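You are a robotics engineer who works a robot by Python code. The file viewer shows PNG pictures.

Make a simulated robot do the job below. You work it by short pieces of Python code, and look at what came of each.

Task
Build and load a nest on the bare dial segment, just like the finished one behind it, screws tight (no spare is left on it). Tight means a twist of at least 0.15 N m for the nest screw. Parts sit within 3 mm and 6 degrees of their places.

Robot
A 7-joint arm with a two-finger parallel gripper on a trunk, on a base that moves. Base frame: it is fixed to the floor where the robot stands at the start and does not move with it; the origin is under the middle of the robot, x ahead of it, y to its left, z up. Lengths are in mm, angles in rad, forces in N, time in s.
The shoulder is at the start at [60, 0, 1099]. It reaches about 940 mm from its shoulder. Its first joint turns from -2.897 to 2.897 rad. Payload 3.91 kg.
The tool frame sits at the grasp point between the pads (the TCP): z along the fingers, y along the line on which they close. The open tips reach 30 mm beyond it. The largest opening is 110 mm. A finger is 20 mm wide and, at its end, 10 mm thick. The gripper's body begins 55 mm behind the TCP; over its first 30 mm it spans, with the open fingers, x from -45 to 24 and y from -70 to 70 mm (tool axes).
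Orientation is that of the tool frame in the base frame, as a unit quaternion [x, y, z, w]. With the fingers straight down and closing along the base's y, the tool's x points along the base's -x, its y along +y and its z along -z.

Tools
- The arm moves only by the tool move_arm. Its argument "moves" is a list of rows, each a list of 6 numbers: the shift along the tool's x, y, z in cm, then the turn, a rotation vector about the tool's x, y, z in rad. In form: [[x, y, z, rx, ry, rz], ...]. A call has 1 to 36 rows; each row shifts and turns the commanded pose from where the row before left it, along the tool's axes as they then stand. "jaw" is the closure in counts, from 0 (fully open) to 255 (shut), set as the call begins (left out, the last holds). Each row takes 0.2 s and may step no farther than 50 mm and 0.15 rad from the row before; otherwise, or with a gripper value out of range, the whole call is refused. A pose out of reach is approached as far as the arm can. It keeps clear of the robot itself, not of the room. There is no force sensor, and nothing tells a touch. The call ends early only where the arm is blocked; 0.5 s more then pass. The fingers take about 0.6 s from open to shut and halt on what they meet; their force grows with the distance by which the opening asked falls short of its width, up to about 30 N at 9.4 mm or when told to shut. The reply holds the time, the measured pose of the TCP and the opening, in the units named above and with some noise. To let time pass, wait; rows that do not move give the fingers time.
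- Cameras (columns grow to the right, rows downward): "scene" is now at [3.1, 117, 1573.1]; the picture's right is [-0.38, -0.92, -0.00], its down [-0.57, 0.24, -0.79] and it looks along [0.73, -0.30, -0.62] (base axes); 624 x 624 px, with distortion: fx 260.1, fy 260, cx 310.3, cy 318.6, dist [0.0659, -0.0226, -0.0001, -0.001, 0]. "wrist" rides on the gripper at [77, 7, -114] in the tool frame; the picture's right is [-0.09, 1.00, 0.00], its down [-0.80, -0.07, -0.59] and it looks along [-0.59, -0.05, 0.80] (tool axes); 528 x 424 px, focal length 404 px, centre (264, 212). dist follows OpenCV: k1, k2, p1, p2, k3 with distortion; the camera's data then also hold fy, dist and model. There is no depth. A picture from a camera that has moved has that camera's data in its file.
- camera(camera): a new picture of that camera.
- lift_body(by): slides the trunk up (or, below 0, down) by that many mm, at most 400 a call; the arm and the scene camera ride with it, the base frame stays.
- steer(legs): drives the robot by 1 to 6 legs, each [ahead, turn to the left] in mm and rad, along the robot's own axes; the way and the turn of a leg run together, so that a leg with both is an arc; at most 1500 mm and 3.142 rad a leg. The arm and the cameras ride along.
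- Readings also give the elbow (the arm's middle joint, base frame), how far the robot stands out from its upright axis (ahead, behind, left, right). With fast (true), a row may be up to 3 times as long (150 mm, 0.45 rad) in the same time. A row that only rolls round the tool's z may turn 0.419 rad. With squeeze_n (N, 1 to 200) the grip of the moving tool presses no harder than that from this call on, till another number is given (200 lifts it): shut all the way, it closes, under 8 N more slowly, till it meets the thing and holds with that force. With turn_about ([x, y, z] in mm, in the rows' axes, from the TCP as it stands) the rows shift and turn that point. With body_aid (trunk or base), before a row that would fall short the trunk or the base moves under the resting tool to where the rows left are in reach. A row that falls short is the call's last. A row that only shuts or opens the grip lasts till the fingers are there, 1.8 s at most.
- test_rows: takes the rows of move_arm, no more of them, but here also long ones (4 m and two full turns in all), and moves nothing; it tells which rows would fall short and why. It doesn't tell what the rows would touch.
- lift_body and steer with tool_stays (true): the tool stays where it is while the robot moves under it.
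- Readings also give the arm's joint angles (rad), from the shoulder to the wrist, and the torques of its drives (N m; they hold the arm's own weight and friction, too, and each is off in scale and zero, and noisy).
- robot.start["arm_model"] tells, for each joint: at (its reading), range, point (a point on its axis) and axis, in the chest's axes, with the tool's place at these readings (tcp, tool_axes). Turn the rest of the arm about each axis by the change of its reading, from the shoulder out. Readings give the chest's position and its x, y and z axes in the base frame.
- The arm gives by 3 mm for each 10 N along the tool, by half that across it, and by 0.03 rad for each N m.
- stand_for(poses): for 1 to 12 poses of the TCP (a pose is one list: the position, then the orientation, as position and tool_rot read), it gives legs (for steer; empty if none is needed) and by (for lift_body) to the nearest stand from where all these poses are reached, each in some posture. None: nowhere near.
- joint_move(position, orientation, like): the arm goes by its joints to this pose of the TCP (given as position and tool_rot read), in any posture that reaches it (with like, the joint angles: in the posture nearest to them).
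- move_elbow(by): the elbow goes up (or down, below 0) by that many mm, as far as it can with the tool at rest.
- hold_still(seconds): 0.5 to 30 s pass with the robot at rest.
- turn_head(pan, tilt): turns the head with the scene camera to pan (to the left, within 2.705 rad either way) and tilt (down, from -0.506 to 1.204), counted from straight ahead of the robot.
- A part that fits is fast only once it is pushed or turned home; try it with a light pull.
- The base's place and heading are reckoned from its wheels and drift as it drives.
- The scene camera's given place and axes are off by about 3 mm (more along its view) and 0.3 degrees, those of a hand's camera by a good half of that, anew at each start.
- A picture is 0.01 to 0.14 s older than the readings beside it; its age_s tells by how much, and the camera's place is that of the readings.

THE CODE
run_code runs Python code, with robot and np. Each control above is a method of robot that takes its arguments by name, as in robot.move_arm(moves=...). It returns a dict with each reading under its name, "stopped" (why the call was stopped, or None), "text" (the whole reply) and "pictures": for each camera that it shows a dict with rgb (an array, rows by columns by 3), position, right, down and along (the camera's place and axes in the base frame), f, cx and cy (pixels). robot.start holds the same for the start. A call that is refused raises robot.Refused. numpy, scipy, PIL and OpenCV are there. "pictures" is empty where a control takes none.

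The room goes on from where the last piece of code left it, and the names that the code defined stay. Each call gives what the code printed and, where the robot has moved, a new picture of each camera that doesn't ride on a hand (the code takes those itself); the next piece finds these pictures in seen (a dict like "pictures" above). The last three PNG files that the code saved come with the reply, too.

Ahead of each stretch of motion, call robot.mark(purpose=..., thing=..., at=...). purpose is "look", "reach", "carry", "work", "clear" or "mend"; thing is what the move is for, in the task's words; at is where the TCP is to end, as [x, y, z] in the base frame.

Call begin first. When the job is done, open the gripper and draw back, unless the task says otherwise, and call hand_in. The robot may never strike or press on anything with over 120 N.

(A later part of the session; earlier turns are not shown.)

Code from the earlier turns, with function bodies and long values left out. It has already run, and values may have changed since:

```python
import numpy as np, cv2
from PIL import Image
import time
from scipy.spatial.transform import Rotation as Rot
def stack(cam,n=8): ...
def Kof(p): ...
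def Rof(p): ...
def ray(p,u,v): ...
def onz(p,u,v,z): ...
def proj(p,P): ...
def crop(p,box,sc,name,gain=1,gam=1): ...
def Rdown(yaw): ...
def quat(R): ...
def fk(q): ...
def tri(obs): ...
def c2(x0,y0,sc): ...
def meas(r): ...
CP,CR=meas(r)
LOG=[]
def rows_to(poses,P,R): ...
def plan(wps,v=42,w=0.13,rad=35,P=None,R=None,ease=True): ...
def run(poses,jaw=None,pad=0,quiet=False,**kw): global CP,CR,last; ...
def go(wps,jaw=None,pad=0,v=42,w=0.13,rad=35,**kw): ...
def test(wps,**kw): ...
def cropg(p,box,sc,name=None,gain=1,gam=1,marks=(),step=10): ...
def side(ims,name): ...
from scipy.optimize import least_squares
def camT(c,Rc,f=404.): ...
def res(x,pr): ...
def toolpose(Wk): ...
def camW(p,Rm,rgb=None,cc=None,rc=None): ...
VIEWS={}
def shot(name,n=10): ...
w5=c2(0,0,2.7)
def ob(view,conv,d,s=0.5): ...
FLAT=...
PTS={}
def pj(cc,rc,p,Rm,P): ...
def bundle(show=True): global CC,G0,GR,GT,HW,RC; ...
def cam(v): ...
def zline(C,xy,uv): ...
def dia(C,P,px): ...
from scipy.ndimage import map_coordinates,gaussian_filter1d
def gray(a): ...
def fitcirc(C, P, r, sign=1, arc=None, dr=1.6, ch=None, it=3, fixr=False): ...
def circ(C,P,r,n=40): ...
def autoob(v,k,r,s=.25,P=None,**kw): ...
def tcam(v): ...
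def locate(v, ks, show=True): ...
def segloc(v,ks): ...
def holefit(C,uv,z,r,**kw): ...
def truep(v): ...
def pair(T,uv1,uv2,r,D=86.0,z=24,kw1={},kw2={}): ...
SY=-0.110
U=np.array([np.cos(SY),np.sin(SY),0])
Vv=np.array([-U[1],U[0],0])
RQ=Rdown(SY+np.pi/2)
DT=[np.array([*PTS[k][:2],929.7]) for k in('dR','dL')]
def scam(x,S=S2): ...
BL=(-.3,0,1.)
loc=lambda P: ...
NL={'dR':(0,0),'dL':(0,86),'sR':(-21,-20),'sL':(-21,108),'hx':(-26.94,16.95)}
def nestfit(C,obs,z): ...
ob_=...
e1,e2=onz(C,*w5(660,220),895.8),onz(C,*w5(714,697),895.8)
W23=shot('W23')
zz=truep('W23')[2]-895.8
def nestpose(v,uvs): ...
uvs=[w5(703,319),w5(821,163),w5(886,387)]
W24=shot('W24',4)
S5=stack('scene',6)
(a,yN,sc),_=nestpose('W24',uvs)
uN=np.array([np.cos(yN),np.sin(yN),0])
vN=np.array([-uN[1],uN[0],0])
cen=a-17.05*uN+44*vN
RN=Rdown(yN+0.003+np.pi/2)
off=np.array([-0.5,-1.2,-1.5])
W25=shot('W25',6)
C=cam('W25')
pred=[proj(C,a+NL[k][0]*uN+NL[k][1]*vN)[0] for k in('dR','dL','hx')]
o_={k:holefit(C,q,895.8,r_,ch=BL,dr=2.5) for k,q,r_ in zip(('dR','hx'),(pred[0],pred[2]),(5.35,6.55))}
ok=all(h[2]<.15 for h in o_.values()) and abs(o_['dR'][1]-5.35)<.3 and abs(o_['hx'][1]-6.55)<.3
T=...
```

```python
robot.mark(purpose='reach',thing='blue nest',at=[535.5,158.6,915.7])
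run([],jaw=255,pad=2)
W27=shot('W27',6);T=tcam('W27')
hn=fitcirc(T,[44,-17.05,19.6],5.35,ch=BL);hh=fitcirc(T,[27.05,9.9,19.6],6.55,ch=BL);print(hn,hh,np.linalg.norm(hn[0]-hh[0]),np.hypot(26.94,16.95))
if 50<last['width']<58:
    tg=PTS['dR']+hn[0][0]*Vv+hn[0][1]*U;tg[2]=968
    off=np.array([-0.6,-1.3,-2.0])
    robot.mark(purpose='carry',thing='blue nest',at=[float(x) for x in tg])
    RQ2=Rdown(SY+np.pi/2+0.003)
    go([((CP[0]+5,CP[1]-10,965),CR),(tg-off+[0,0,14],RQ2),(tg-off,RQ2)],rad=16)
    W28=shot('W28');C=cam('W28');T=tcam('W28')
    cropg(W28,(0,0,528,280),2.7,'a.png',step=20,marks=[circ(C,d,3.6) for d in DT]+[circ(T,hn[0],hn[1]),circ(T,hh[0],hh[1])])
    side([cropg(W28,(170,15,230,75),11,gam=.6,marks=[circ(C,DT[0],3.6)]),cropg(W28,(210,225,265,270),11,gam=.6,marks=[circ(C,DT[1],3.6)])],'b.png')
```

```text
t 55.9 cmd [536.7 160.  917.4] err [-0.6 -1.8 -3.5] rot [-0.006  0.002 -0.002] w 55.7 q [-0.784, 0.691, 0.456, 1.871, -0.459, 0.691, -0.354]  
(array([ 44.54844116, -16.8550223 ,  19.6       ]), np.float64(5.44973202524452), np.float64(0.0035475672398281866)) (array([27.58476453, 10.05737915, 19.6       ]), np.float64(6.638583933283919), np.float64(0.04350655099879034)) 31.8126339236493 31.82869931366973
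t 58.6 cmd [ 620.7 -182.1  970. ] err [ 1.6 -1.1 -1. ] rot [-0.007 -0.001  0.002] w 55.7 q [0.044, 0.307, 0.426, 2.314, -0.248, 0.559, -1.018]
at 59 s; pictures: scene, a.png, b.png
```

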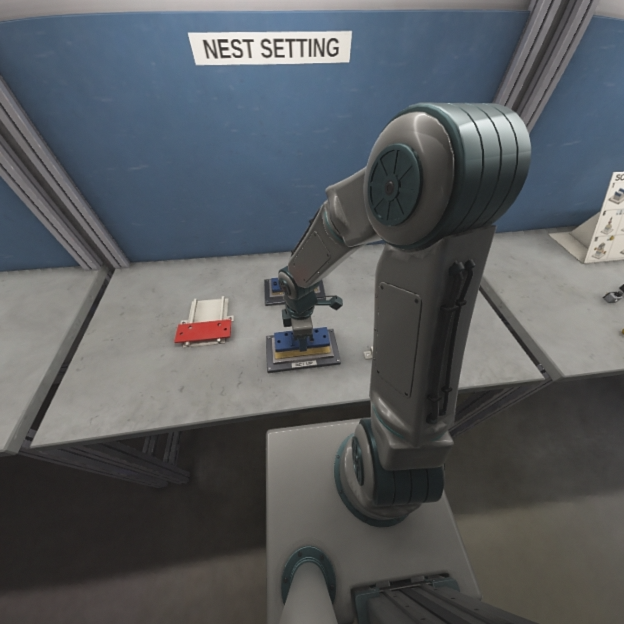

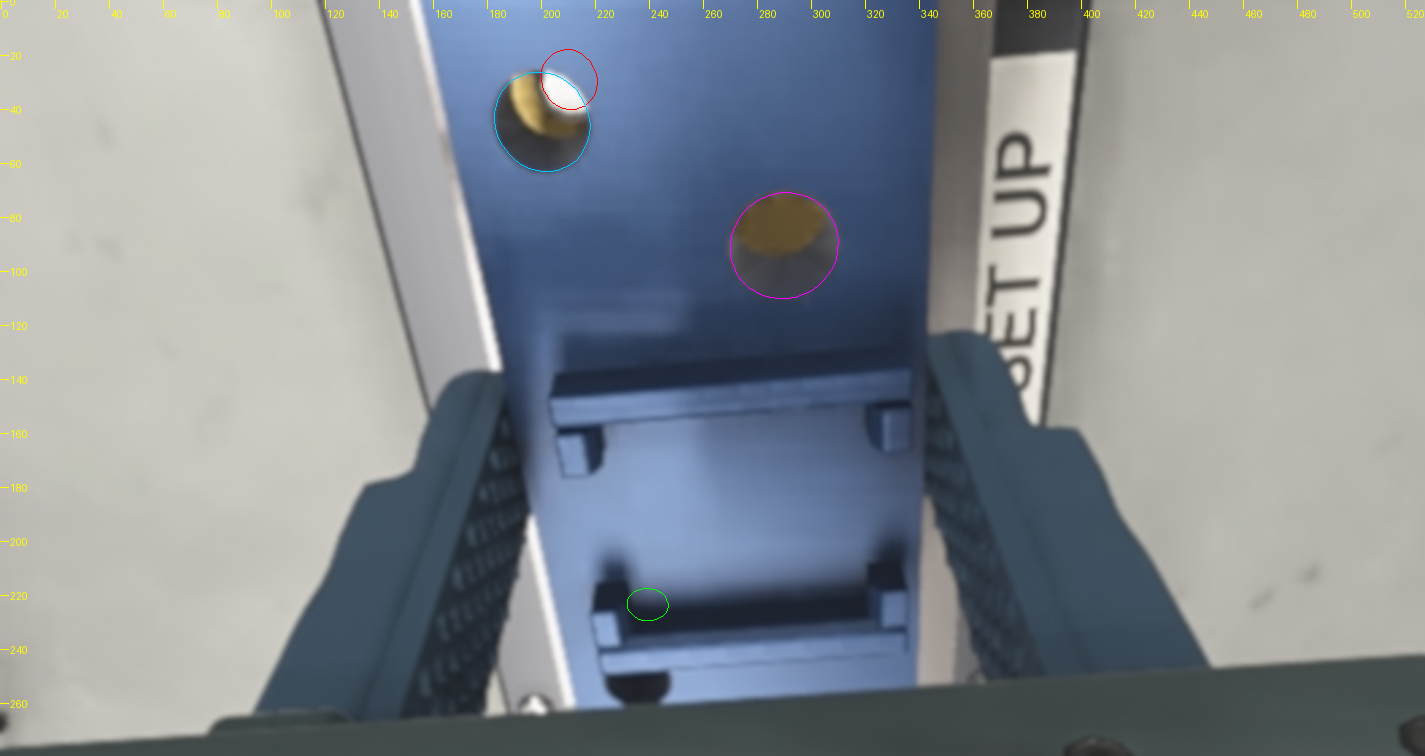

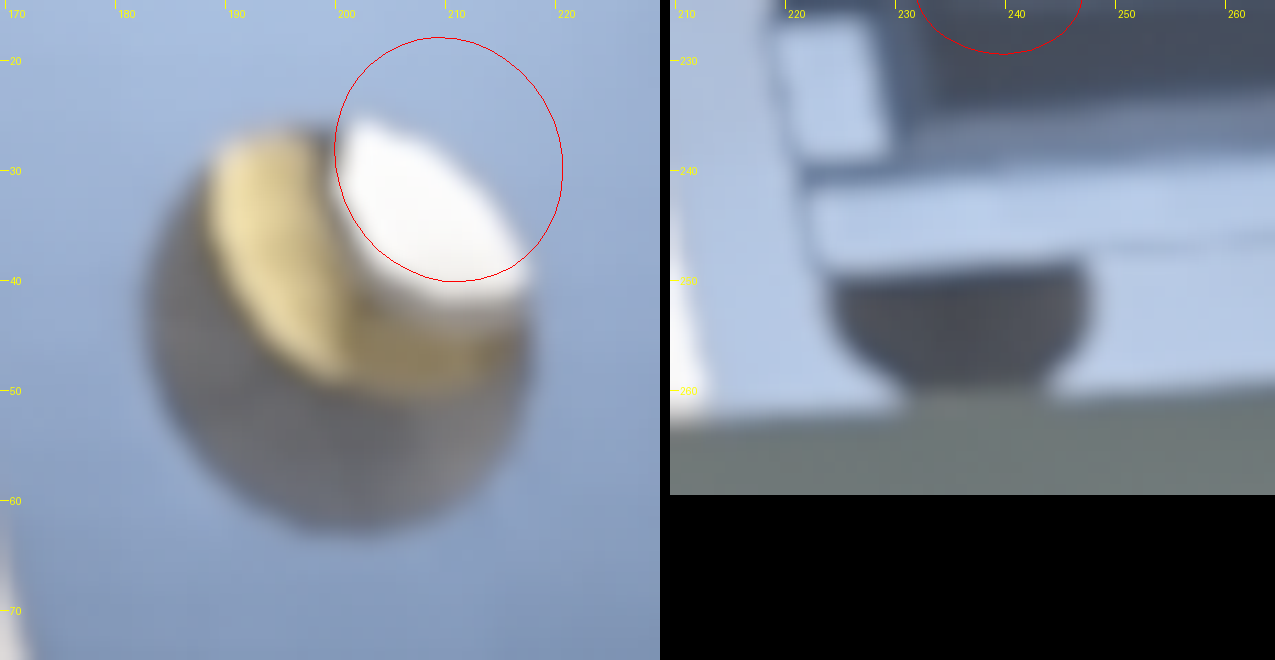

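```python
V=VIEWS['W28'];p=truep('W28');print(p,V['pf']);zt=[(V['Rp'].T@(d-p)) for d in DT];print(zt)
zd=(p[2]+V['pf'][2]+.7)/2-929.7
dn=fitcirc(T,onz(T,211,30.5,zd),3.65,sign=-1,dr=.8,arc=(np.pi*1.22,.95),fixr=True);print('near dowel',dn)
hn=fitcirc(T,hn[0],5.4,ch=BL);print('near hole',hn,'far hole',onz(T,235.8,252.3,19.6))
def fitline(C,uv1,uv2,z,sign=0,hw=4,n=30,ch=None):
    g=gray(C['rgb']) if ch is None else C['rgb']@np.array(ch);uv1=np.array(uv1);uv2=np.array(uv2);d=uv2-uv1;d/=np.linalg.norm(d);nn=np.array([-d[1],d[0]]);ss=np.linspace(-hw,hw,81);E=[]
    for t in np.linspace(0,1,n):
        q=uv1+(uv2-uv1)*t+ss[:,None]*nn;s=map_coordinates(g,[q[:,1],q[:,0]],order=1,mode='nearest');ds=gaussian_filter1d(s,.7/(ss[1]-ss[0]),order=1,mode='nearest')
        i=np.argmax(abs(ds) if sign==0 else sign*ds);E.append(onz(C,*q[i],z)[:2])
    return np.array(E)
def lineyx(E):
    o=least_squares(lambda x:E[:,1]-x[0]-x[1]*E[:,0],[E[:,1].mean(),0],loss='cauchy',f_scale=.1);return o.x.round(4),np.median(abs(o.fun)).round(3)
for nm,zb,es in[('W20',42.9,[((236,10),(372,435)),((1150,10),(1098,410))]),('W28',zd+929.7-893.9,[((320,10),(428,410)),((1088,10),(1043,420)),((499,675),(508,708))])]:
    for e in es: print(nm,lineyx(fitline(tcam(nm),w5(*e[0]),w5(*e[1]),zb)))
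print('nest edges',lineyx(fitline(T,w5(424,10),w5(500,350),19.6,hw=2.5)),lineyx(fitline(T,w5(936,10),w5(927,320),19.6,hw=2.5,ch=(-1,0,1))),lineyx(fitline(T,w5(537,520),w5(575,700),19.6,hw=2.5)),lineyx(fitline(T,w5(922,520),w5(917,680),19.6,hw=2.5,ch=(-1,0,1))))
```

```text
[ 620.90669576 -183.19529576  968.56506494] [ 621.3340737  -185.34399507  967.6827032 ]
[array([ 44.87263541, -15.73951779,  39.0346013 ]), array([-41.11151518, -16.19070528,  38.82303945])]
near dowel (array([ 44.46320296, -15.57181162,  38.77388407]), 3.65, np.float64(0.02764535789486966))
near hole (array([ 44.55088916, -16.87745319,  19.6       ]), np.float64(5.491835960652735), np.float64(0.04353302480435772)) far hole [-41.93692589 -17.00597372  19.6       ]
W20 (array([-5.76119e+01, -1.80000e-03]), np.float64(0.012))
W20 (array([ 5.83262e+01, -5.90000e-03]), np.float64(0.029))
W28 (array([-5.76715e+01,  7.10000e-03]), np.float64(0.013))
W28 (array([5.94524e+01, 2.90000e-03]), np.float64(0.037))
W28 (array([-5.6984e+01,  1.3400e-02]), np.float64(0.038))
nest edges (array([-2.75963e+01, -3.30000e-03]), np.float64(0.028)) (array([2.77497e+01, 4.30000e-03]), np.float64(0.026)) (array([-2.77598e+01,  4.00000e-04]), np.float64(0.022)) (array([ 2.78332e+01, -2.90000e-03]), np.float64(0.03))
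at 59 s; pictures: none, as the robot has not moved
```

```python
robot.mark(purpose='carry',thing='blue nest onto the dowels',at=[619.8,-183.3,942.5])
P0=CP+CR@[-0.05,1.15,0];R1=CR@Rot.from_rotvec([0,0,0.003]).as_matrix()
run([(P0+[0,0,-z],R1) for z in(1,3.5,7,11)])
def zest(nm): V=VIEWS[nm];return (V['pp'][2]+V['pr'][2]+2*(V['pf'][2]+.7))/4
W29=shot('W29',6);print(zest('W29')-CP[2],last['joint torques'],LOG[-2][2]['joint torques'])
if zest('W29')-CP[2]<0.8:
    run([(P0+[0,0,-z],R1) for z in(17,23,26.5,28.5)])
    W30=shot('W30');print(zest('W30'),last['joint torques'])
C=cam(list(VIEWS)[-1]);T=tcam(list(VIEWS)[-1])
cropg(C,(0,0,528,280),2.7,'a.png',step=20,marks=[circ(C,d,3.6) for d in DT]+[circ(T,hn[0],hn[1]),circ(T,hh[0],hh[1])])
```

```text
t 59.7 cmd [ 619.6 -182.   959. ] err [ 2.1 -0.7  0.7] rot [-0.007 -0.001  0.005] w 55.7 q [0.024, 0.332, 0.41, 2.321, -0.271, 0.527, -0.991]  
-0.21801867235672034 [0.19, -13.17, 1.87, -5.3, 0.1, 0.2, -0.04] [-0.22, -13.5, 2.19, -4.68, 0.05, 0.04, 0.07]
t 60.7 cmd [ 619.6 -182.   941.5] err [ 1.3 -2.1  3.5] rot [-0.005  0.003  0.004] w 55.7 q [0.007, 0.368, 0.389, 2.325, -0.3, 0.496, -0.967]  
944.5931856354 [-0.82, -8.87, 1.12, -1.65, -0.04, -0.59, 0.22]
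at 61 s; pictures: scene, a.png
```

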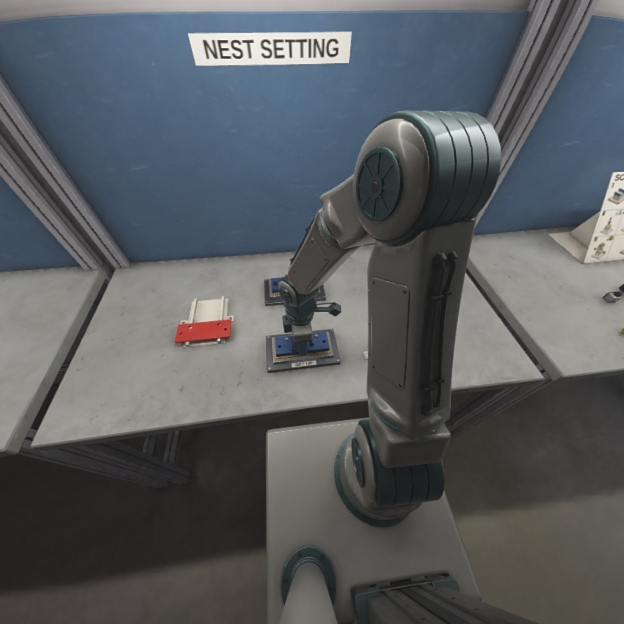

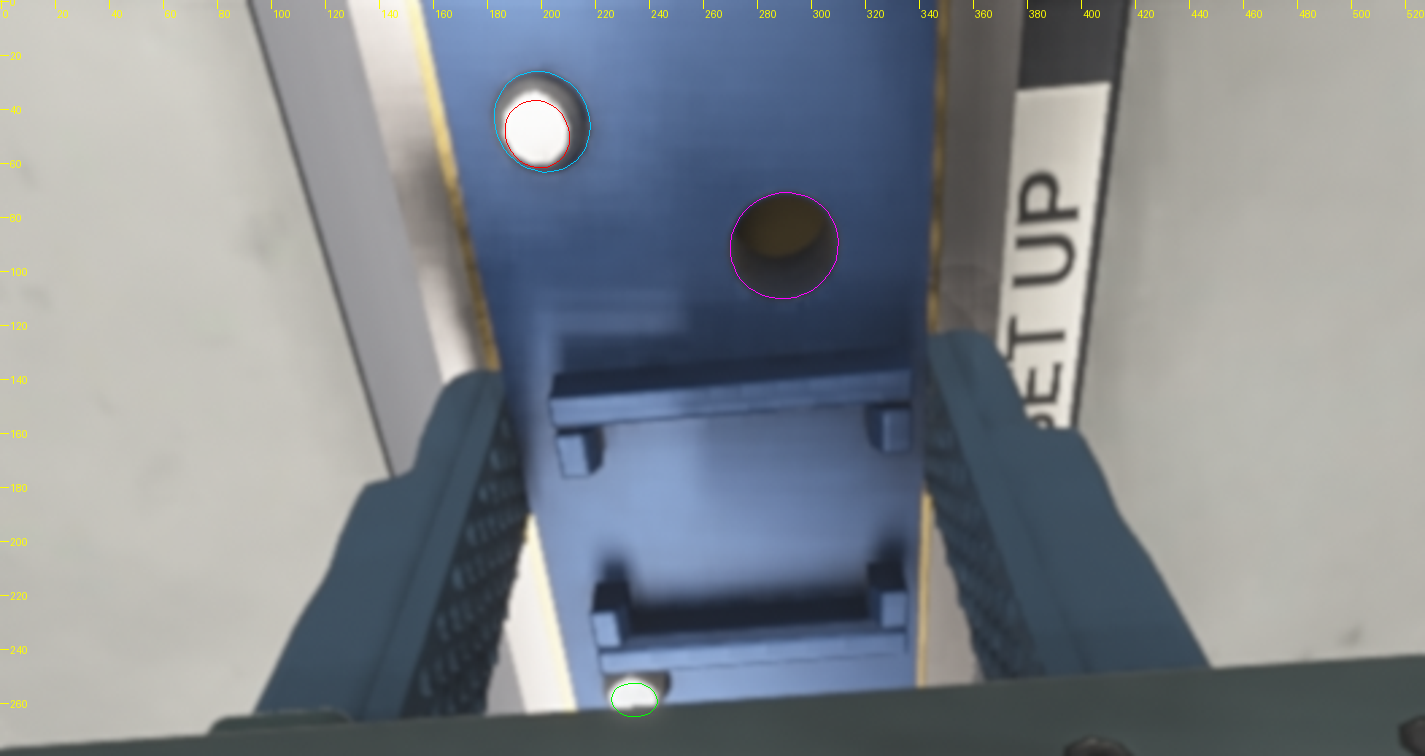

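```python
for k in('f_nestc','f_scrR','f_scrL','f_dowR','f_hex','f_plung','f_bodyc','f_wall','f_segc','f_shimc','f_nestb'):print(k,PTS[k].round(1))
ims=[]
for nm,box in(('W5',(40,95,170,155)),('W8',(10,110,140,170))):
    C=cam(nm);mk=[]
    for k in('sc1','sc2'):
        P=PTS[k];mk+=[circ(C,P,7.1),circ(C,P-[0,0,8],7.1),circ(C,[P[0],P[1],896.4],3.9)]
    ims.append(cropg(C,box,10,gam=.55,marks=mk))
o=Image.new('RGB',(1300,1210));o.paste(ims[0],(0,0));o.paste(ims[1],(0,610));o.save('a.png')
C=cam('W3');mk=[]
for k in('f_scrR','f_scrL'):
    P=PTS[k];mk+=[circ(C,P,7.1),circ(C,P-[0,0,8],7.1)]
side([cropg(C,(170,190,215,235),14,gam=.55,marks=mk),cropg(C,(378,175,423,220),14,gam=.55,marks=mk)],'b.png')
```

```text
f_nestc [ 833.2 -283.   924.6]
f_scrR [ 858.2 -274.8  931.1]
f_scrL [ 872.  -147.6  931.1]
f_dowR [ 880.6 -256.9  928.3]
f_hex [ 855.5 -237.1  943.2]
f_plung [ 868.1 -201.4  961.9]
f_bodyc [ 848.7 -216.   948.1]
f_wall [ 843.2 -221.1  932. ]
f_segc [ 818.1 -291.6  905.4]
f_shimc [ 828.3 -286.4  907.2]
f_nestb [ 833.  -282.8  911.7]
at 61 s; pictures: a.png, b.png
```

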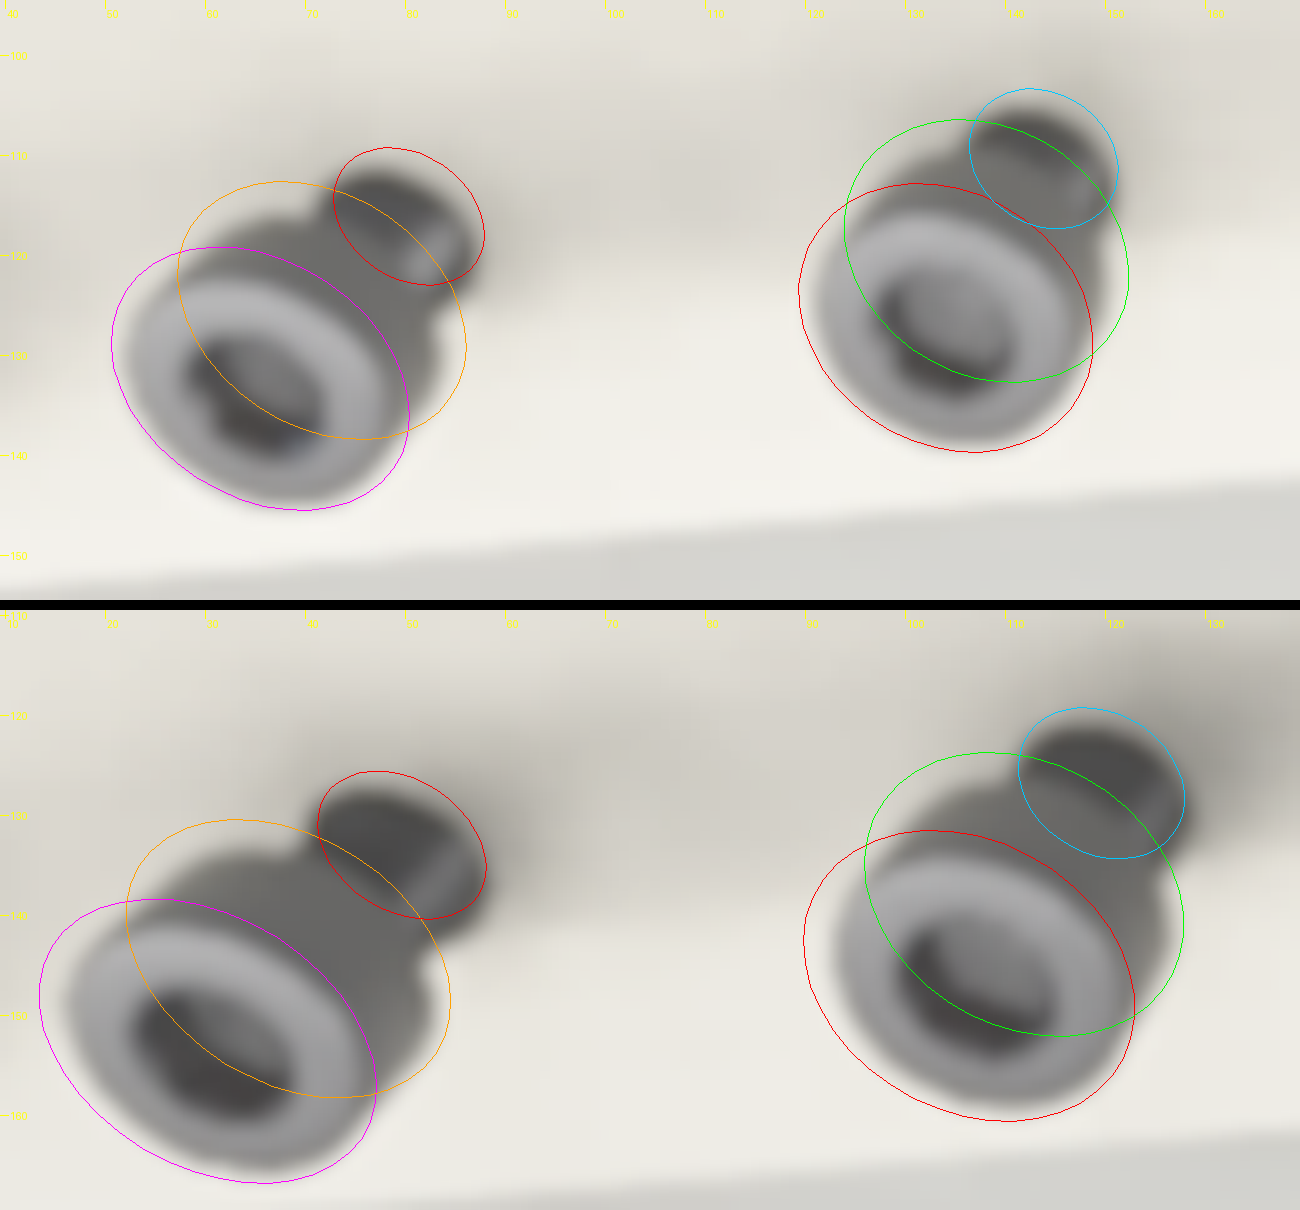

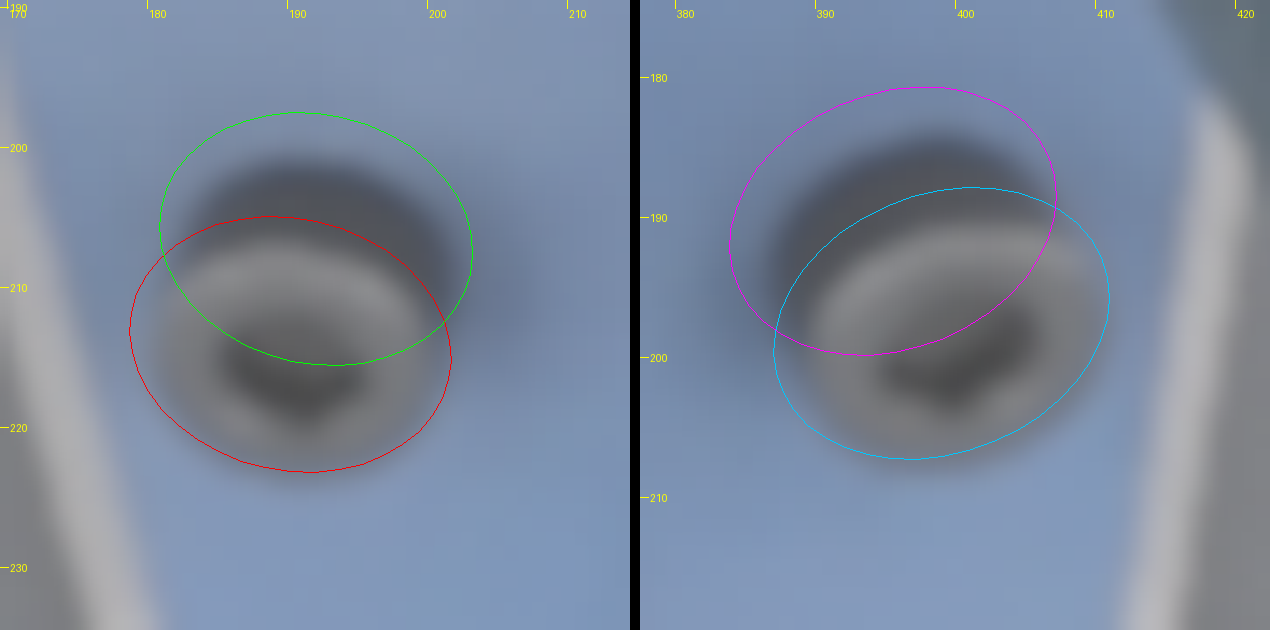

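```python
robot.mark(purpose='clear',thing='blue nest',at=[620,-184,985])
run([(CP+[0,0,2.5],CR),(CP+[0,0,3.5],CR)],jaw=90)
go([((CP[0]-2,CP[1]-8,988),RQ)],v=30)
W31=shot('W31')
cropg(W31,(0,0,528,280),2.7,'a.png',step=20)
robot.mark(purpose='reach',thing='first screw',at=[548,-467.7,940.5])
go([((548.3,-466.5,985),RQ),((548.3,-466.5,962),RQ)],jaw=192,rad=25)
W32=shot('W32');C=cam('W32')
cropg(W32,(150,0,400,220),5,'b.png',gam=.6,marks=[circ(C,PTS[k],6.3) for k in('sc1','sc2')])
```

```text
t 61.4 cmd [ 619.6 -182.   945. ] err [ 1.  -2.  -0.2] rot [-0.007  0.002  0.004] w 70.7 q [0.005, 0.368, 0.387, 2.328, -0.3, 0.49, -0.963]  
t 62.4 cmd [ 617.6 -190.   988. ] err [ 0.9 -1.6 -2. ] rot [-0.005  0.003  0.004] w 70.7 q [0.091, 0.255, 0.452, 2.314, -0.199, 0.609, -1.079]  
t 64.7 cmd [ 548.3 -466.5  962. ] err [ 1.6 -2.4 -0.4] rot [-0.004  0.002  0.002] w 26.9 q [0.724, 0.291, 0.223, 2.346, -0.138, 0.515, -1.976]
at 65 s; pictures: scene, a.png, b.png
```

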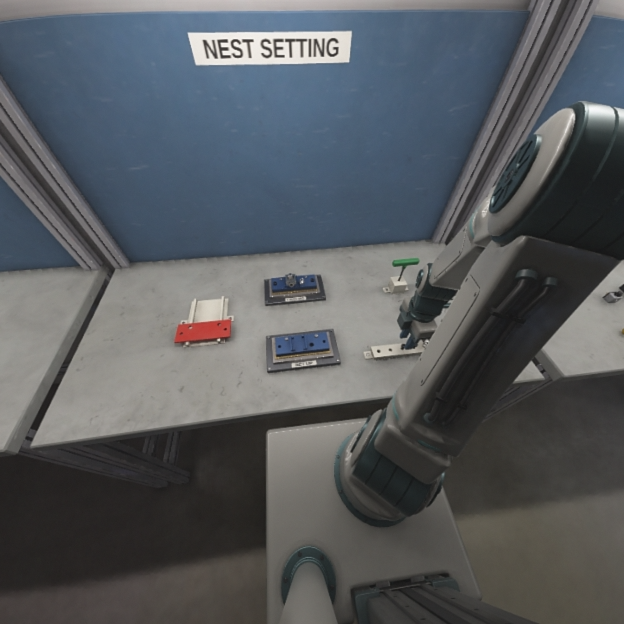

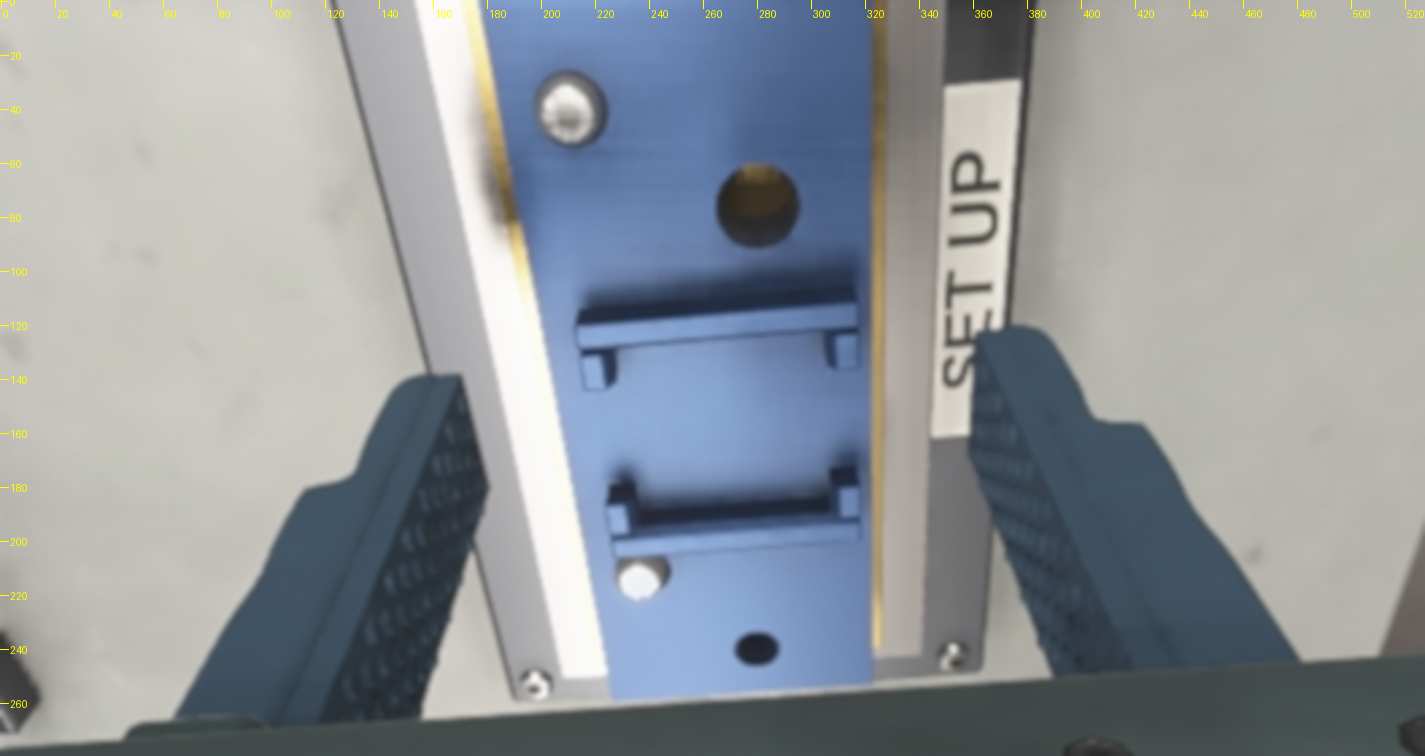

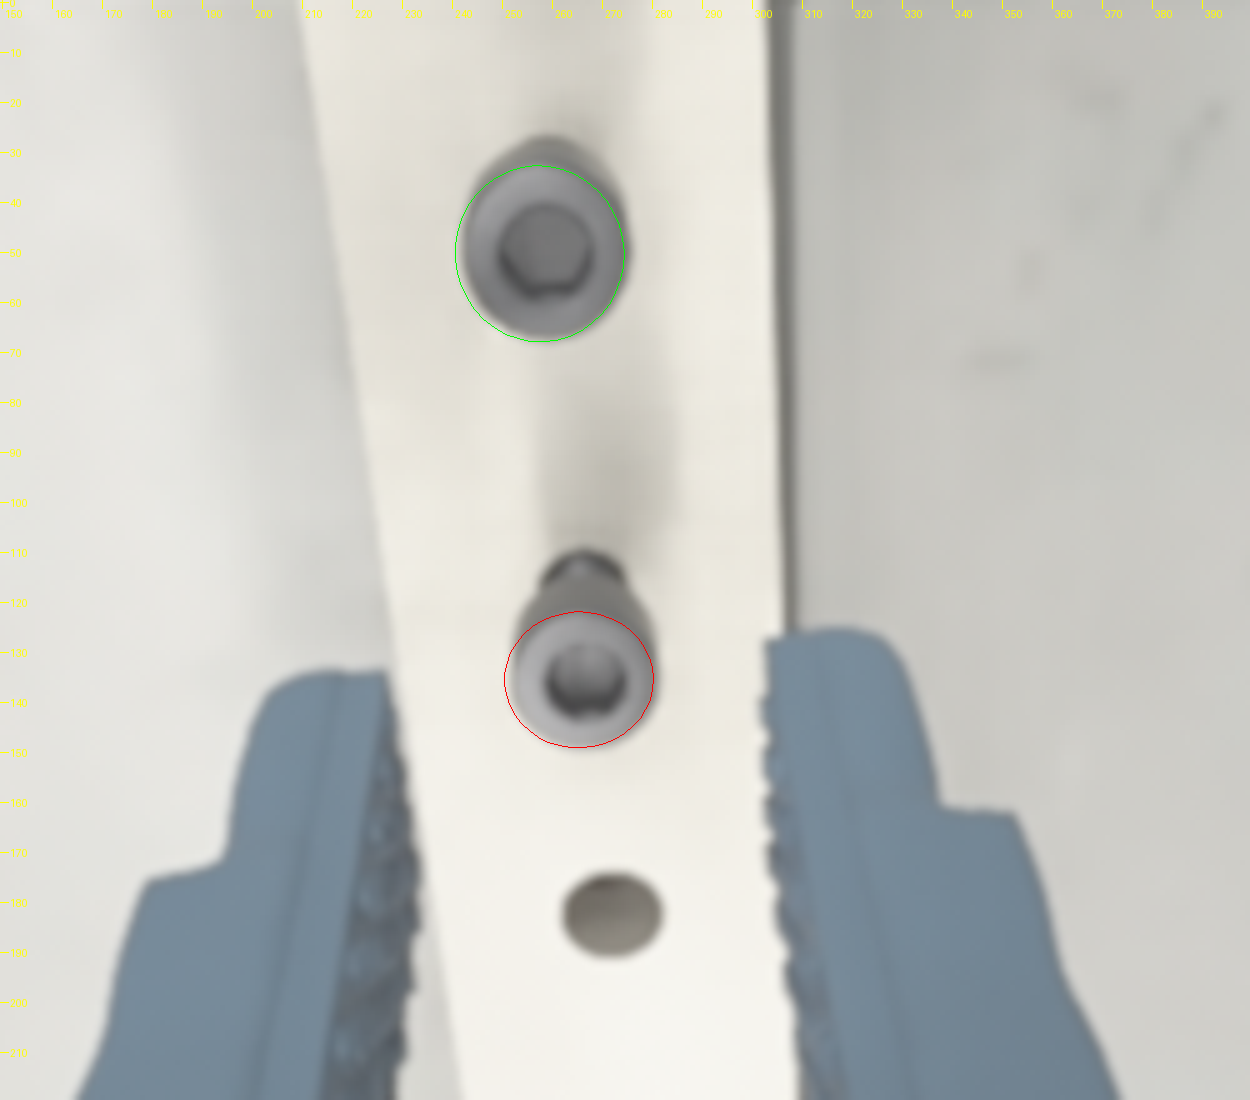

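```python
def farang(C,P): d=np.array(P)-C['position'];return np.arctan2(d[1],d[0])
for v in('W1','W5','W6','W8','W32'):
    C=cam(v)
    for k in('sc1','sc2'):
        if v=='W6' and k=='sc2':continue
        autoob(v,k,6.2,s=.35,arc=(farang(C,PTS[k]),1.7),dr=1.2)
PTS['rh2']=np.array([552.6,-432.9,896.4]);FLAT[-1].append('rh2')
autoob('W32','rh2',5.3,s=.35)
ob('W8',c2(0,40,3.5),dict(rackc0=(1061,119),tabc0=(1213,118),tabc=(1213,279)),.6)
PTS['dtR']=DT[0].copy();PTS['dtL']=DT[1].copy();FLAT.append(['dtR','dtL'])
PTS['nh']=PTS['dR']-26.94*U+16.95*Vv+[0,0,19.4];PTS['nsL']=PTS['sL']+[0,0,19.4];FLAT.append(['nh','nsL'])
autoob('W31','nh',6.55,ch=BL);autoob('W31','nsL',4.45,ch=BL,s=.35)
ob('W31',w5,dict(segBL=(563,678)),.8)
bundle()
for k in('sc1','sc2','rh1','rh2','dL','dR','sL','sR','nh','nsL'):print(k,PTS[k].round(2))
V=VIEWS['W32'];print(V['R'].T@(PTS['sc1']-V['p']))
```

```text
W1 sc1 [ 548.19 -467.69  916.56] dia 12.44 e 0.03 [280.8  29.6]
W1 sc2 [ 544.32 -502.38  916.56] dia 12.6 e 0.03 [218.3  36. ]
W5 sc1 [ 548.33 -467.86  916.56] dia 12.76 e 0.03 [134.  127.4]
W5 sc2 [ 544.58 -502.59  916.56] dia 12.74 e 0.03 [ 65.3 133.7]
W6 sc1 [ 548.07 -467.5   916.56] dia 12.59 e 0.04 [ 88.7 179.7]
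W8 sc1 [ 548.21 -467.29  916.56] dia 12.66 e 0.02 [107.5 146.8]
W8 sc2 [ 544.38 -501.9   916.56] dia 12.74 e 0.03 [ 31.3 153.4]
W32 sc1 [ 547.49 -467.4   916.56] dia 12.78 e 0.01 [266.4 136.1]
W32 sc2 [ 543.56 -502.22  916.56] dia 12.71 e 0.03 [258.8  50.3]
W32 rh2 [ 551.39 -431.43  896.4 ] dia 10.46 e 0.01 [272.  182.7]
W31 nh [ 606.97 -208.9   924.82] dia 13.14 e 0.04 [280.3  76.4]
W31 nsL [ 622.53 -118.54  924.82] dia 8.87 e 0.05 [280. 240.]
cam [  75.67    5.34 -111.81] [ 0.0015 -0.0008 -0.0002] hw,g0 9.52 1.17 G [-0.07 -1.1  -0.73] [-0.0029  0.0015 -0.001 ] cost 107.9
W1 true-cmd [ 0.27 -0.58 -0.75] [-0.0031  0.0021 -0.0032] true-read [-0.73 -0.08  0.35] true-fk [-0.43  0.95  0.8 ]
W2 true-cmd [ 0.68 -1.5  -0.69] [-0.0039  0.0016 -0.0019] true-read [ 0.08  0.   -0.39] true-fk [-0.26  0.86  0.2 ]
W3 true-cmd [-0.59 -0.56 -1.24] [-0.0032  0.0005 -0.0026] true-read [ 0.01 -0.36  0.06] true-fk [0.36 1.7  0.17]
W4 true-cmd [-0.57 -1.16 -0.82] [-0.0038  0.0008 -0.0025] true-read [ 0.43 -0.06 -0.12] true-fk [-0.2   1.17  1.12]
W5 true-cmd [-0.36 -1.34 -0.6 ] [-0.0011 -0.0001 -0.0013] true-read [-0.26  0.96  0.7 ] true-fk [-0.51  0.95  0.77]
W6 true-cmd [-0.3  -1.96 -0.24] [-0.0031  0.0003 -0.0013] true-read [ 0.2   0.84 -0.54] true-fk [-0.02  0.98  1.  ]
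W8 true-cmd [-0.5  -1.26 -0.25] [-0.0034  0.0008 -0.0009] true-read [-0.3  -0.26  0.05] true-fk [-0.45  1.4   1.08]
W9 true-cmd [-0.2  -1.05 -2.18] [-0.004   0.0022 -0.0022] true-read [ 0.   -0.45  0.72] true-fk [-0.93  1.59  0.78]
W10 true-cmd [-0.55 -1.33 -1.06] [-0.004   0.0048 -0.0014] true-read [-0.36  1.26 -1.06] true-fk [-0.32  1.46  0.88]
W11 true-cmd [-0.49 -1.07  2.54] [-0.0032  0.0027 -0.0015] true-read [0.4  0.72 0.24] true-fk [-0.9   0.93  1.46]
W13 true-cmd [ 0.84 -1.07 -0.75] [-0.003   0.0036 -0.0014] true-read [-0.56  0.53 -1.05] true-fk [-0.79  0.85  0.82]
W15 true-cmd [ 0.36 -1.31  2.36] [-0.0018  0.0009 -0.002 ] true-read [ 0.2  -0.64 -0.44] true-fk [-1.07  1.65  1.05]
W31 true-cmd [-0.27 -0.98 -1.35] [-0.0034  0.0017  0.003 ] true-read [-1.17  0.65  0.65] true-fk [-0.3   1.47  1.  ]
W32 true-cmd [ 0.17 -1.29 -0.32] [-0.0027  0.0016  0.0006] true-read [-1.43  1.11  0.08] true-fk [-0.03  1.73  1.33]
big []
sc1 [ 548.29 -467.65  916.5 ]
sc2 [ 544.45 -502.4   916.5 ]
rh1 [ 556.85 -398.57  896.  ]
rh2 [ 552.28 -431.45  896.  ]
dL [ 641.51 -144.14  905.61]
dR [ 632.06 -229.54  905.61]
sL [ 623.11 -120.    905.62]
sR [ 609.08 -247.11  905.61]
nh [ 607.47 -208.31  922.26]
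nsL [ 623.47 -116.67  922.26]
[-0.24508176  0.14078971 45.17393093]
at 65 s; pictures: none, as the robot has not moved
```

```python
robot.mark(purpose='reach',thing='first screw',at=[548.3,-467.65,940.6])
go([(CP+CR@[-0.25,0.14,21.0],CR)],v=14)
W33=shot('W33',6);T=tcam('W33')
h=fitcirc(T,[0,0,24.2],6.35,arc=(np.pi,1.7),dr=1.2);print(h)
run([(CP+CR@[h[0][0]*0,h[0][1],0],CR)],jaw=255,pad=1)
W34=shot('W34',6)
robot.mark(purpose='carry',thing='first screw',at=[623.1,-120,980])
go([(CP+[0,0,24],CR)],v=20)
W35=shot('W35');T=tcam('W35')
side([cropg(VIEWS[n],(230,95,305,185),6.2,gam=.6,marks=[circ(T,[0,0,24.2],6.35)]) for n in('W33','W34','W35')],'a.png')
```

```text
t 65.6 cmd [ 548.2 -466.2  941. ] err [-0.5 -0.3  0.6] rot [-0.006  0.     0.002] w 26.9 q [0.705, 0.342, 0.204, 2.36, -0.168, 0.452, -1.948]  
(array([ 0.48293068, -0.68008027, 24.2       ]), np.float64(6.381705281727242), np.float64(0.027419495434704913))
t 66.3 cmd [ 548.9 -466.3  941. ] err [ 0.  -0.9  1.1] rot [-0.006  0.     0.002] w 12.4 q [0.703, 0.344, 0.204, 2.356, -0.168, 0.454, -1.946]  
t 67.4 cmd [ 548.9 -466.3  965. ] err [ 0.  -2.3 -0.3] rot [-0.006  0.    -0.   ] w 12.4 q [0.728, 0.281, 0.229, 2.344, -0.136, 0.527, -1.976]
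at 67 s; pictures: scene, a.png
```

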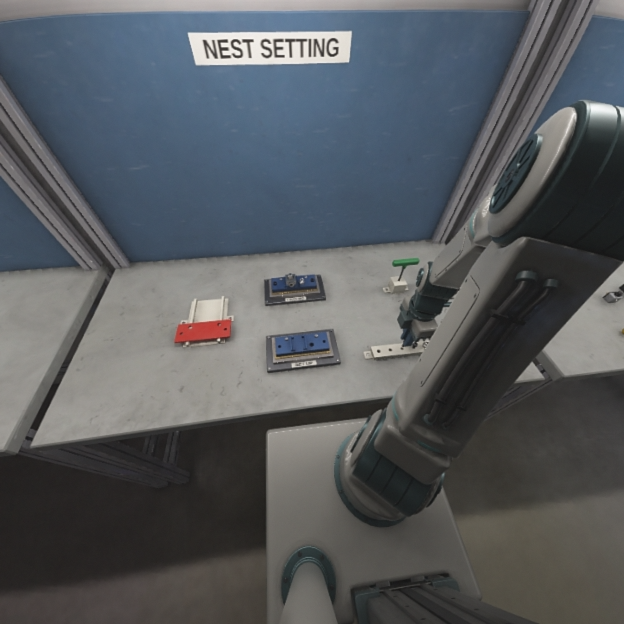

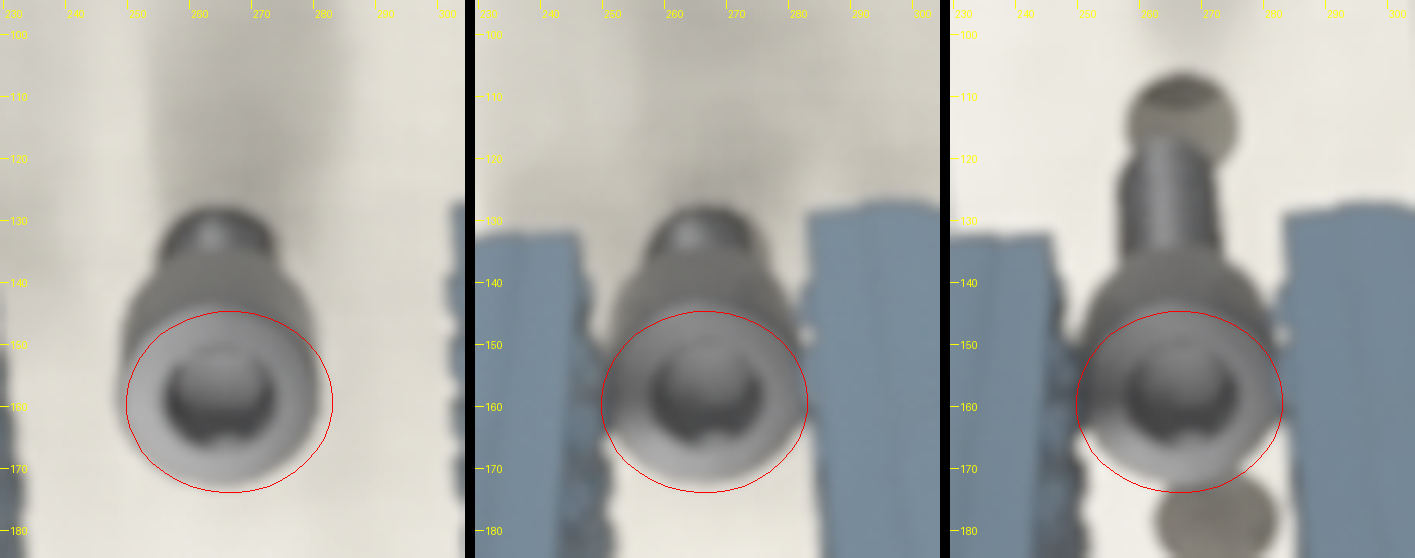

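```python
YA=SY+np.pi/2+1.95;RA=Rdown(YA)
off=np.array([0,-1.2,-1.0]);tg=np.array([623.0,-119.5,988])
robot.mark(purpose='carry',thing='first screw',at=[623,-119.5,988])
go([((CP[0]+8,CP[1]+40,1002),Rdown(SY+np.pi/2+.3)),(tg-off+[0,0,14],RA),(tg-off,RA)],rad=14,w=.14)
W36=shot('W36');C=cam('W36');T=tcam('W36')
cropg(W36,(0,0,528,280),2.7,'a.png',step=20,marks=[circ(C,d,3.6) for d in DT]+[circ(C,[623.1,-120,924.8],4.45),circ(C,[607.1,-209.7,924.8],6.55)])
cropg(W36,(235,95,300,185),11,'b.png',gam=.6,marks=[circ(C,[623.1,-120,924.8],4.45)])
```

```text
t 71.0 cmd [ 623.  -118.3  989. ] err [-0.6  0.8 -1. ] rot [ 0.004 -0.001  0.002] w 12.4 q [0.178, 0.37, 0.782, 2.238, -0.415, 0.677, -2.641]
at 71 s; pictures: scene, a.png, b.png
```

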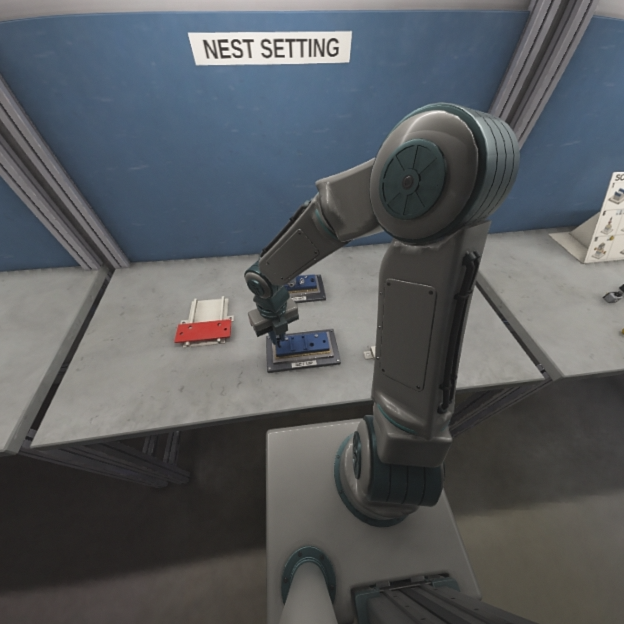

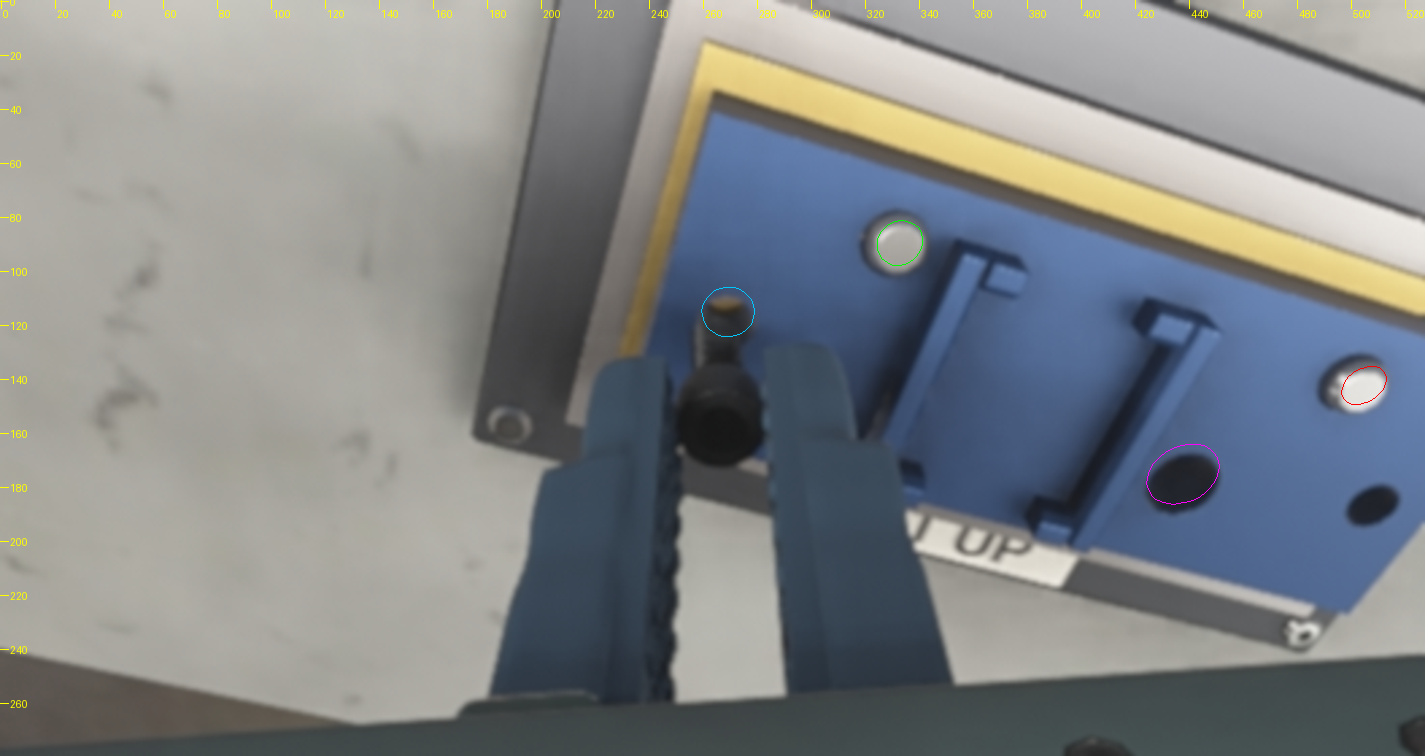

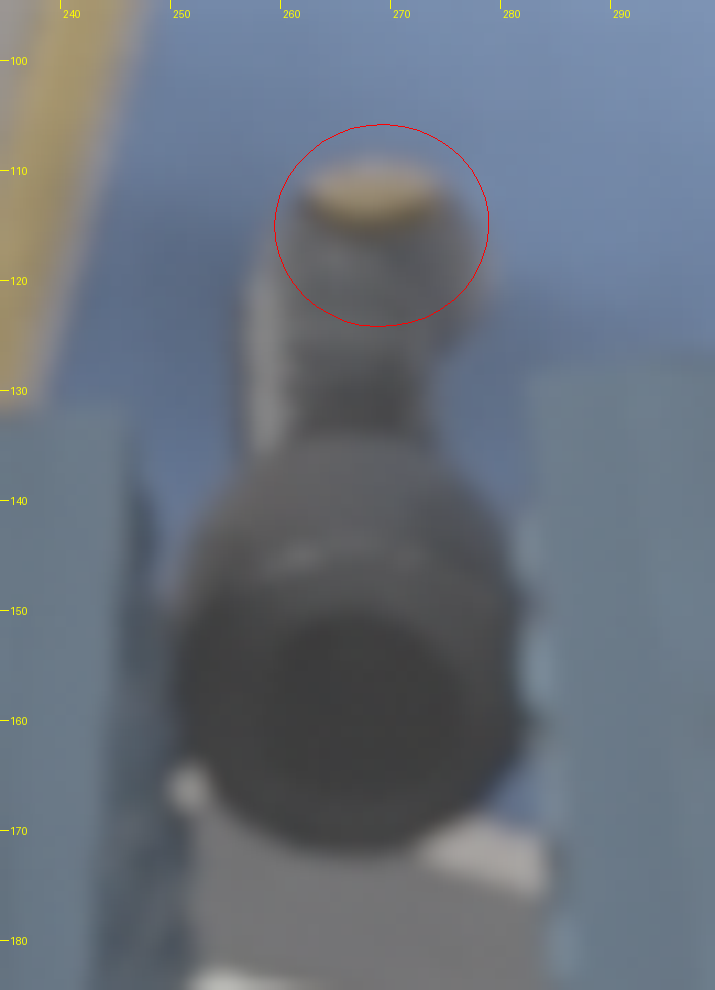

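```python
PTS['nsR']=PTS['sR']+[0,0,19.4];FLAT[-1].append('nsR')
C=cam('W36')
autoob('W36','nh',6.55,P=onz(C,*w5(1182,483),925),ch=BL);autoob('W36','nsR',4.45,P=onz(C,*w5(1372,505),925),ch=BL)
autoob('W36','nsL',4.45,P=onz(C,268.5,118.5,925),ch=(-1,0,1),s=.5,arc=(farang(C,PTS['sL'])+np.pi+.4,1.3),fixr=True,dr=1)
autoob('W36','dtL',3.6,sign=-1,dr=.9,s=.4);autoob('W36','dtR',3.6,sign=-1,dr=.9,s=.4)
autoob('W31','dtL',3.6,sign=-1,dr=.9,s=.4,P=onz(cam('W31'),*w5(639,581),929.7));autoob('W31','dtR',3.6,sign=-1,dr=.9,s=.5,P=onz(cam('W31'),*w5(569,110),929.7))
autoob('W13','dtL',3.6,sign=-1,dr=.9,s=.3)
ob('W36',w5,dict(segFL=(566,423),ncBL=(712,109)),.8);ob('W31',w5,dict(segFL=(921,654),ncBL=(611,700),ncFL=(873,681)),.8);FLAT[0].append('segFL')
bundle()
for k in('dL','dR','sL','sR','dtL','dtR','nh','nsL','nsR','ncBL','segFL','segBL'):print(k,PTS[k].round(2))
C=cam('W36');cropg(W36,(220,0,420,140),7,'a.png',gam=.7,marks=[circ(C,PTS['dtL'],3.6),circ(C,PTS['nsL'],4.45)])
```

```text
W36 nh [ 605.25 -210.54  925.  ] dia 13.04 e 0.04 [437.7 178.9]
W36 nsR [ 607.29 -248.23  925.  ] dia 9.11 e 0.05 [508.1 187. ]
W36 nsL [ 621.47 -120.    925.  ] dia 8.9 e 0.05 [268.5 118.6]
W36 dtL [ 640.69 -144.31  929.7 ] dia 7.9 e 0.05 [332.7  91.4]
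W36 dtR [ 630.88 -230.11  929.7 ] dia 7.52 e 0.06 [504.4 144.7]
W31 dtL [ 642.08 -144.18  929.7 ] dia 7.68 e 0.08 [236.4 215.1]
W31 dtR [ 632.37 -229.51  929.7 ] dia 7.54 e 0.06 [210.  42.]
W13 dtL [ 641.45 -144.2   929.7 ] dia 7.29 e 0.04 [486.4 125.4]
cam [  75.62    5.44 -111.9 ] [ 0.001  -0.0002 -0.    ] hw,g0 9.53 1.19 G [-0.19 -1.06 -0.69] [-0.0025  0.0014 -0.0008] cost 124.0
W1 true-cmd [ 0.29 -0.56 -0.74] [-0.003   0.002  -0.0032] true-read [-0.71 -0.06  0.36] true-fk [-0.4   0.96  0.8 ]
W2 true-cmd [ 0.64 -1.47 -0.69] [-0.0038  0.0016 -0.0018] true-read [ 0.04  0.03 -0.39] true-fk [-0.3   0.89  0.21]
W3 true-cmd [-0.61 -0.53 -1.21] [-0.003   0.0005 -0.0026] true-read [-0.01 -0.33  0.09] true-fk [0.34 1.73 0.2 ]
W4 true-cmd [-0.58 -1.13 -0.77] [-0.0036  0.0008 -0.0024] true-read [ 0.42 -0.03 -0.07] true-fk [-0.21  1.2   1.17]
W5 true-cmd [-0.38 -1.32 -0.57] [-0.0009 -0.0002 -0.0012] true-read [-0.28  0.98  0.73] true-fk [-0.53  0.98  0.8 ]
W6 true-cmd [-0.34 -1.95 -0.25] [-0.003   0.0003 -0.0012] true-read [ 0.16  0.85 -0.55] true-fk [-0.05  0.99  0.99]
W8 true-cmd [-0.52 -1.24 -0.26] [-0.0032  0.0008 -0.0008] true-read [-0.31 -0.24  0.04] true-fk [-0.46  1.42  1.08]
W9 true-cmd [-0.22 -1.07 -2.19] [-0.004   0.0022 -0.002 ] true-read [-0.02 -0.47  0.71] true-fk [-0.95  1.57  0.78]
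W10 true-cmd [-0.58 -1.35 -1.04] [-0.0039  0.0047 -0.0013] true-read [-0.38  1.24 -1.04] true-fk [-0.35  1.44  0.9 ]
W11 true-cmd [-0.52 -1.1   2.56] [-0.0031  0.0027 -0.0014] true-read [0.38 0.69 0.26] true-fk [-0.92  0.9   1.47]
W13 true-cmd [ 0.82 -1.06 -0.68] [-0.0028  0.0036 -0.0013] true-read [-0.58  0.54 -0.98] true-fk [-0.81  0.86  0.89]
W15 true-cmd [ 0.34 -1.31  2.37] [-0.0017  0.0009 -0.0019] true-read [ 0.18 -0.64 -0.43] true-fk [-1.09  1.65  1.06]
W31 true-cmd [-0.91 -1.05 -1.21] [-0.0031  0.0018  0.0026] true-read [-1.82  0.57  0.79] true-fk [-0.94  1.39  1.14]
W32 true-cmd [ 0.13 -1.27 -0.33] [-0.0025  0.0015  0.0007] true-read [-1.47  1.13  0.07] true-fk [-0.07  1.75  1.33]
W36 true-cmd [-0.72 -0.45 -1.13] [0.0026 0.0002 0.0016] true-read [-0.12 -1.25 -0.13] true-fk [-0.26  1.34  1.05]
big []
dL [ 641.39 -144.16  905.79]
dR [ 631.96 -229.51  905.79]
sL [ 623.01 -120.02  905.8 ]
sR [ 608.99 -247.07  905.79]
dtL [ 641.5  -144.12  929.69]
dtR [ 631.72 -229.64  929.71]
nh [ 606.7  -209.54  925.98]
nsL [ 622.61 -119.73  925.96]
nsR [ 608.62 -246.97  925.98]
ncBL [ 655.76 -111.25  925.31]
segFL [587.45 -93.96 905.79]
segBL [ 671.23 -102.99  905.79]
at 71 s; pictures: a.png
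```

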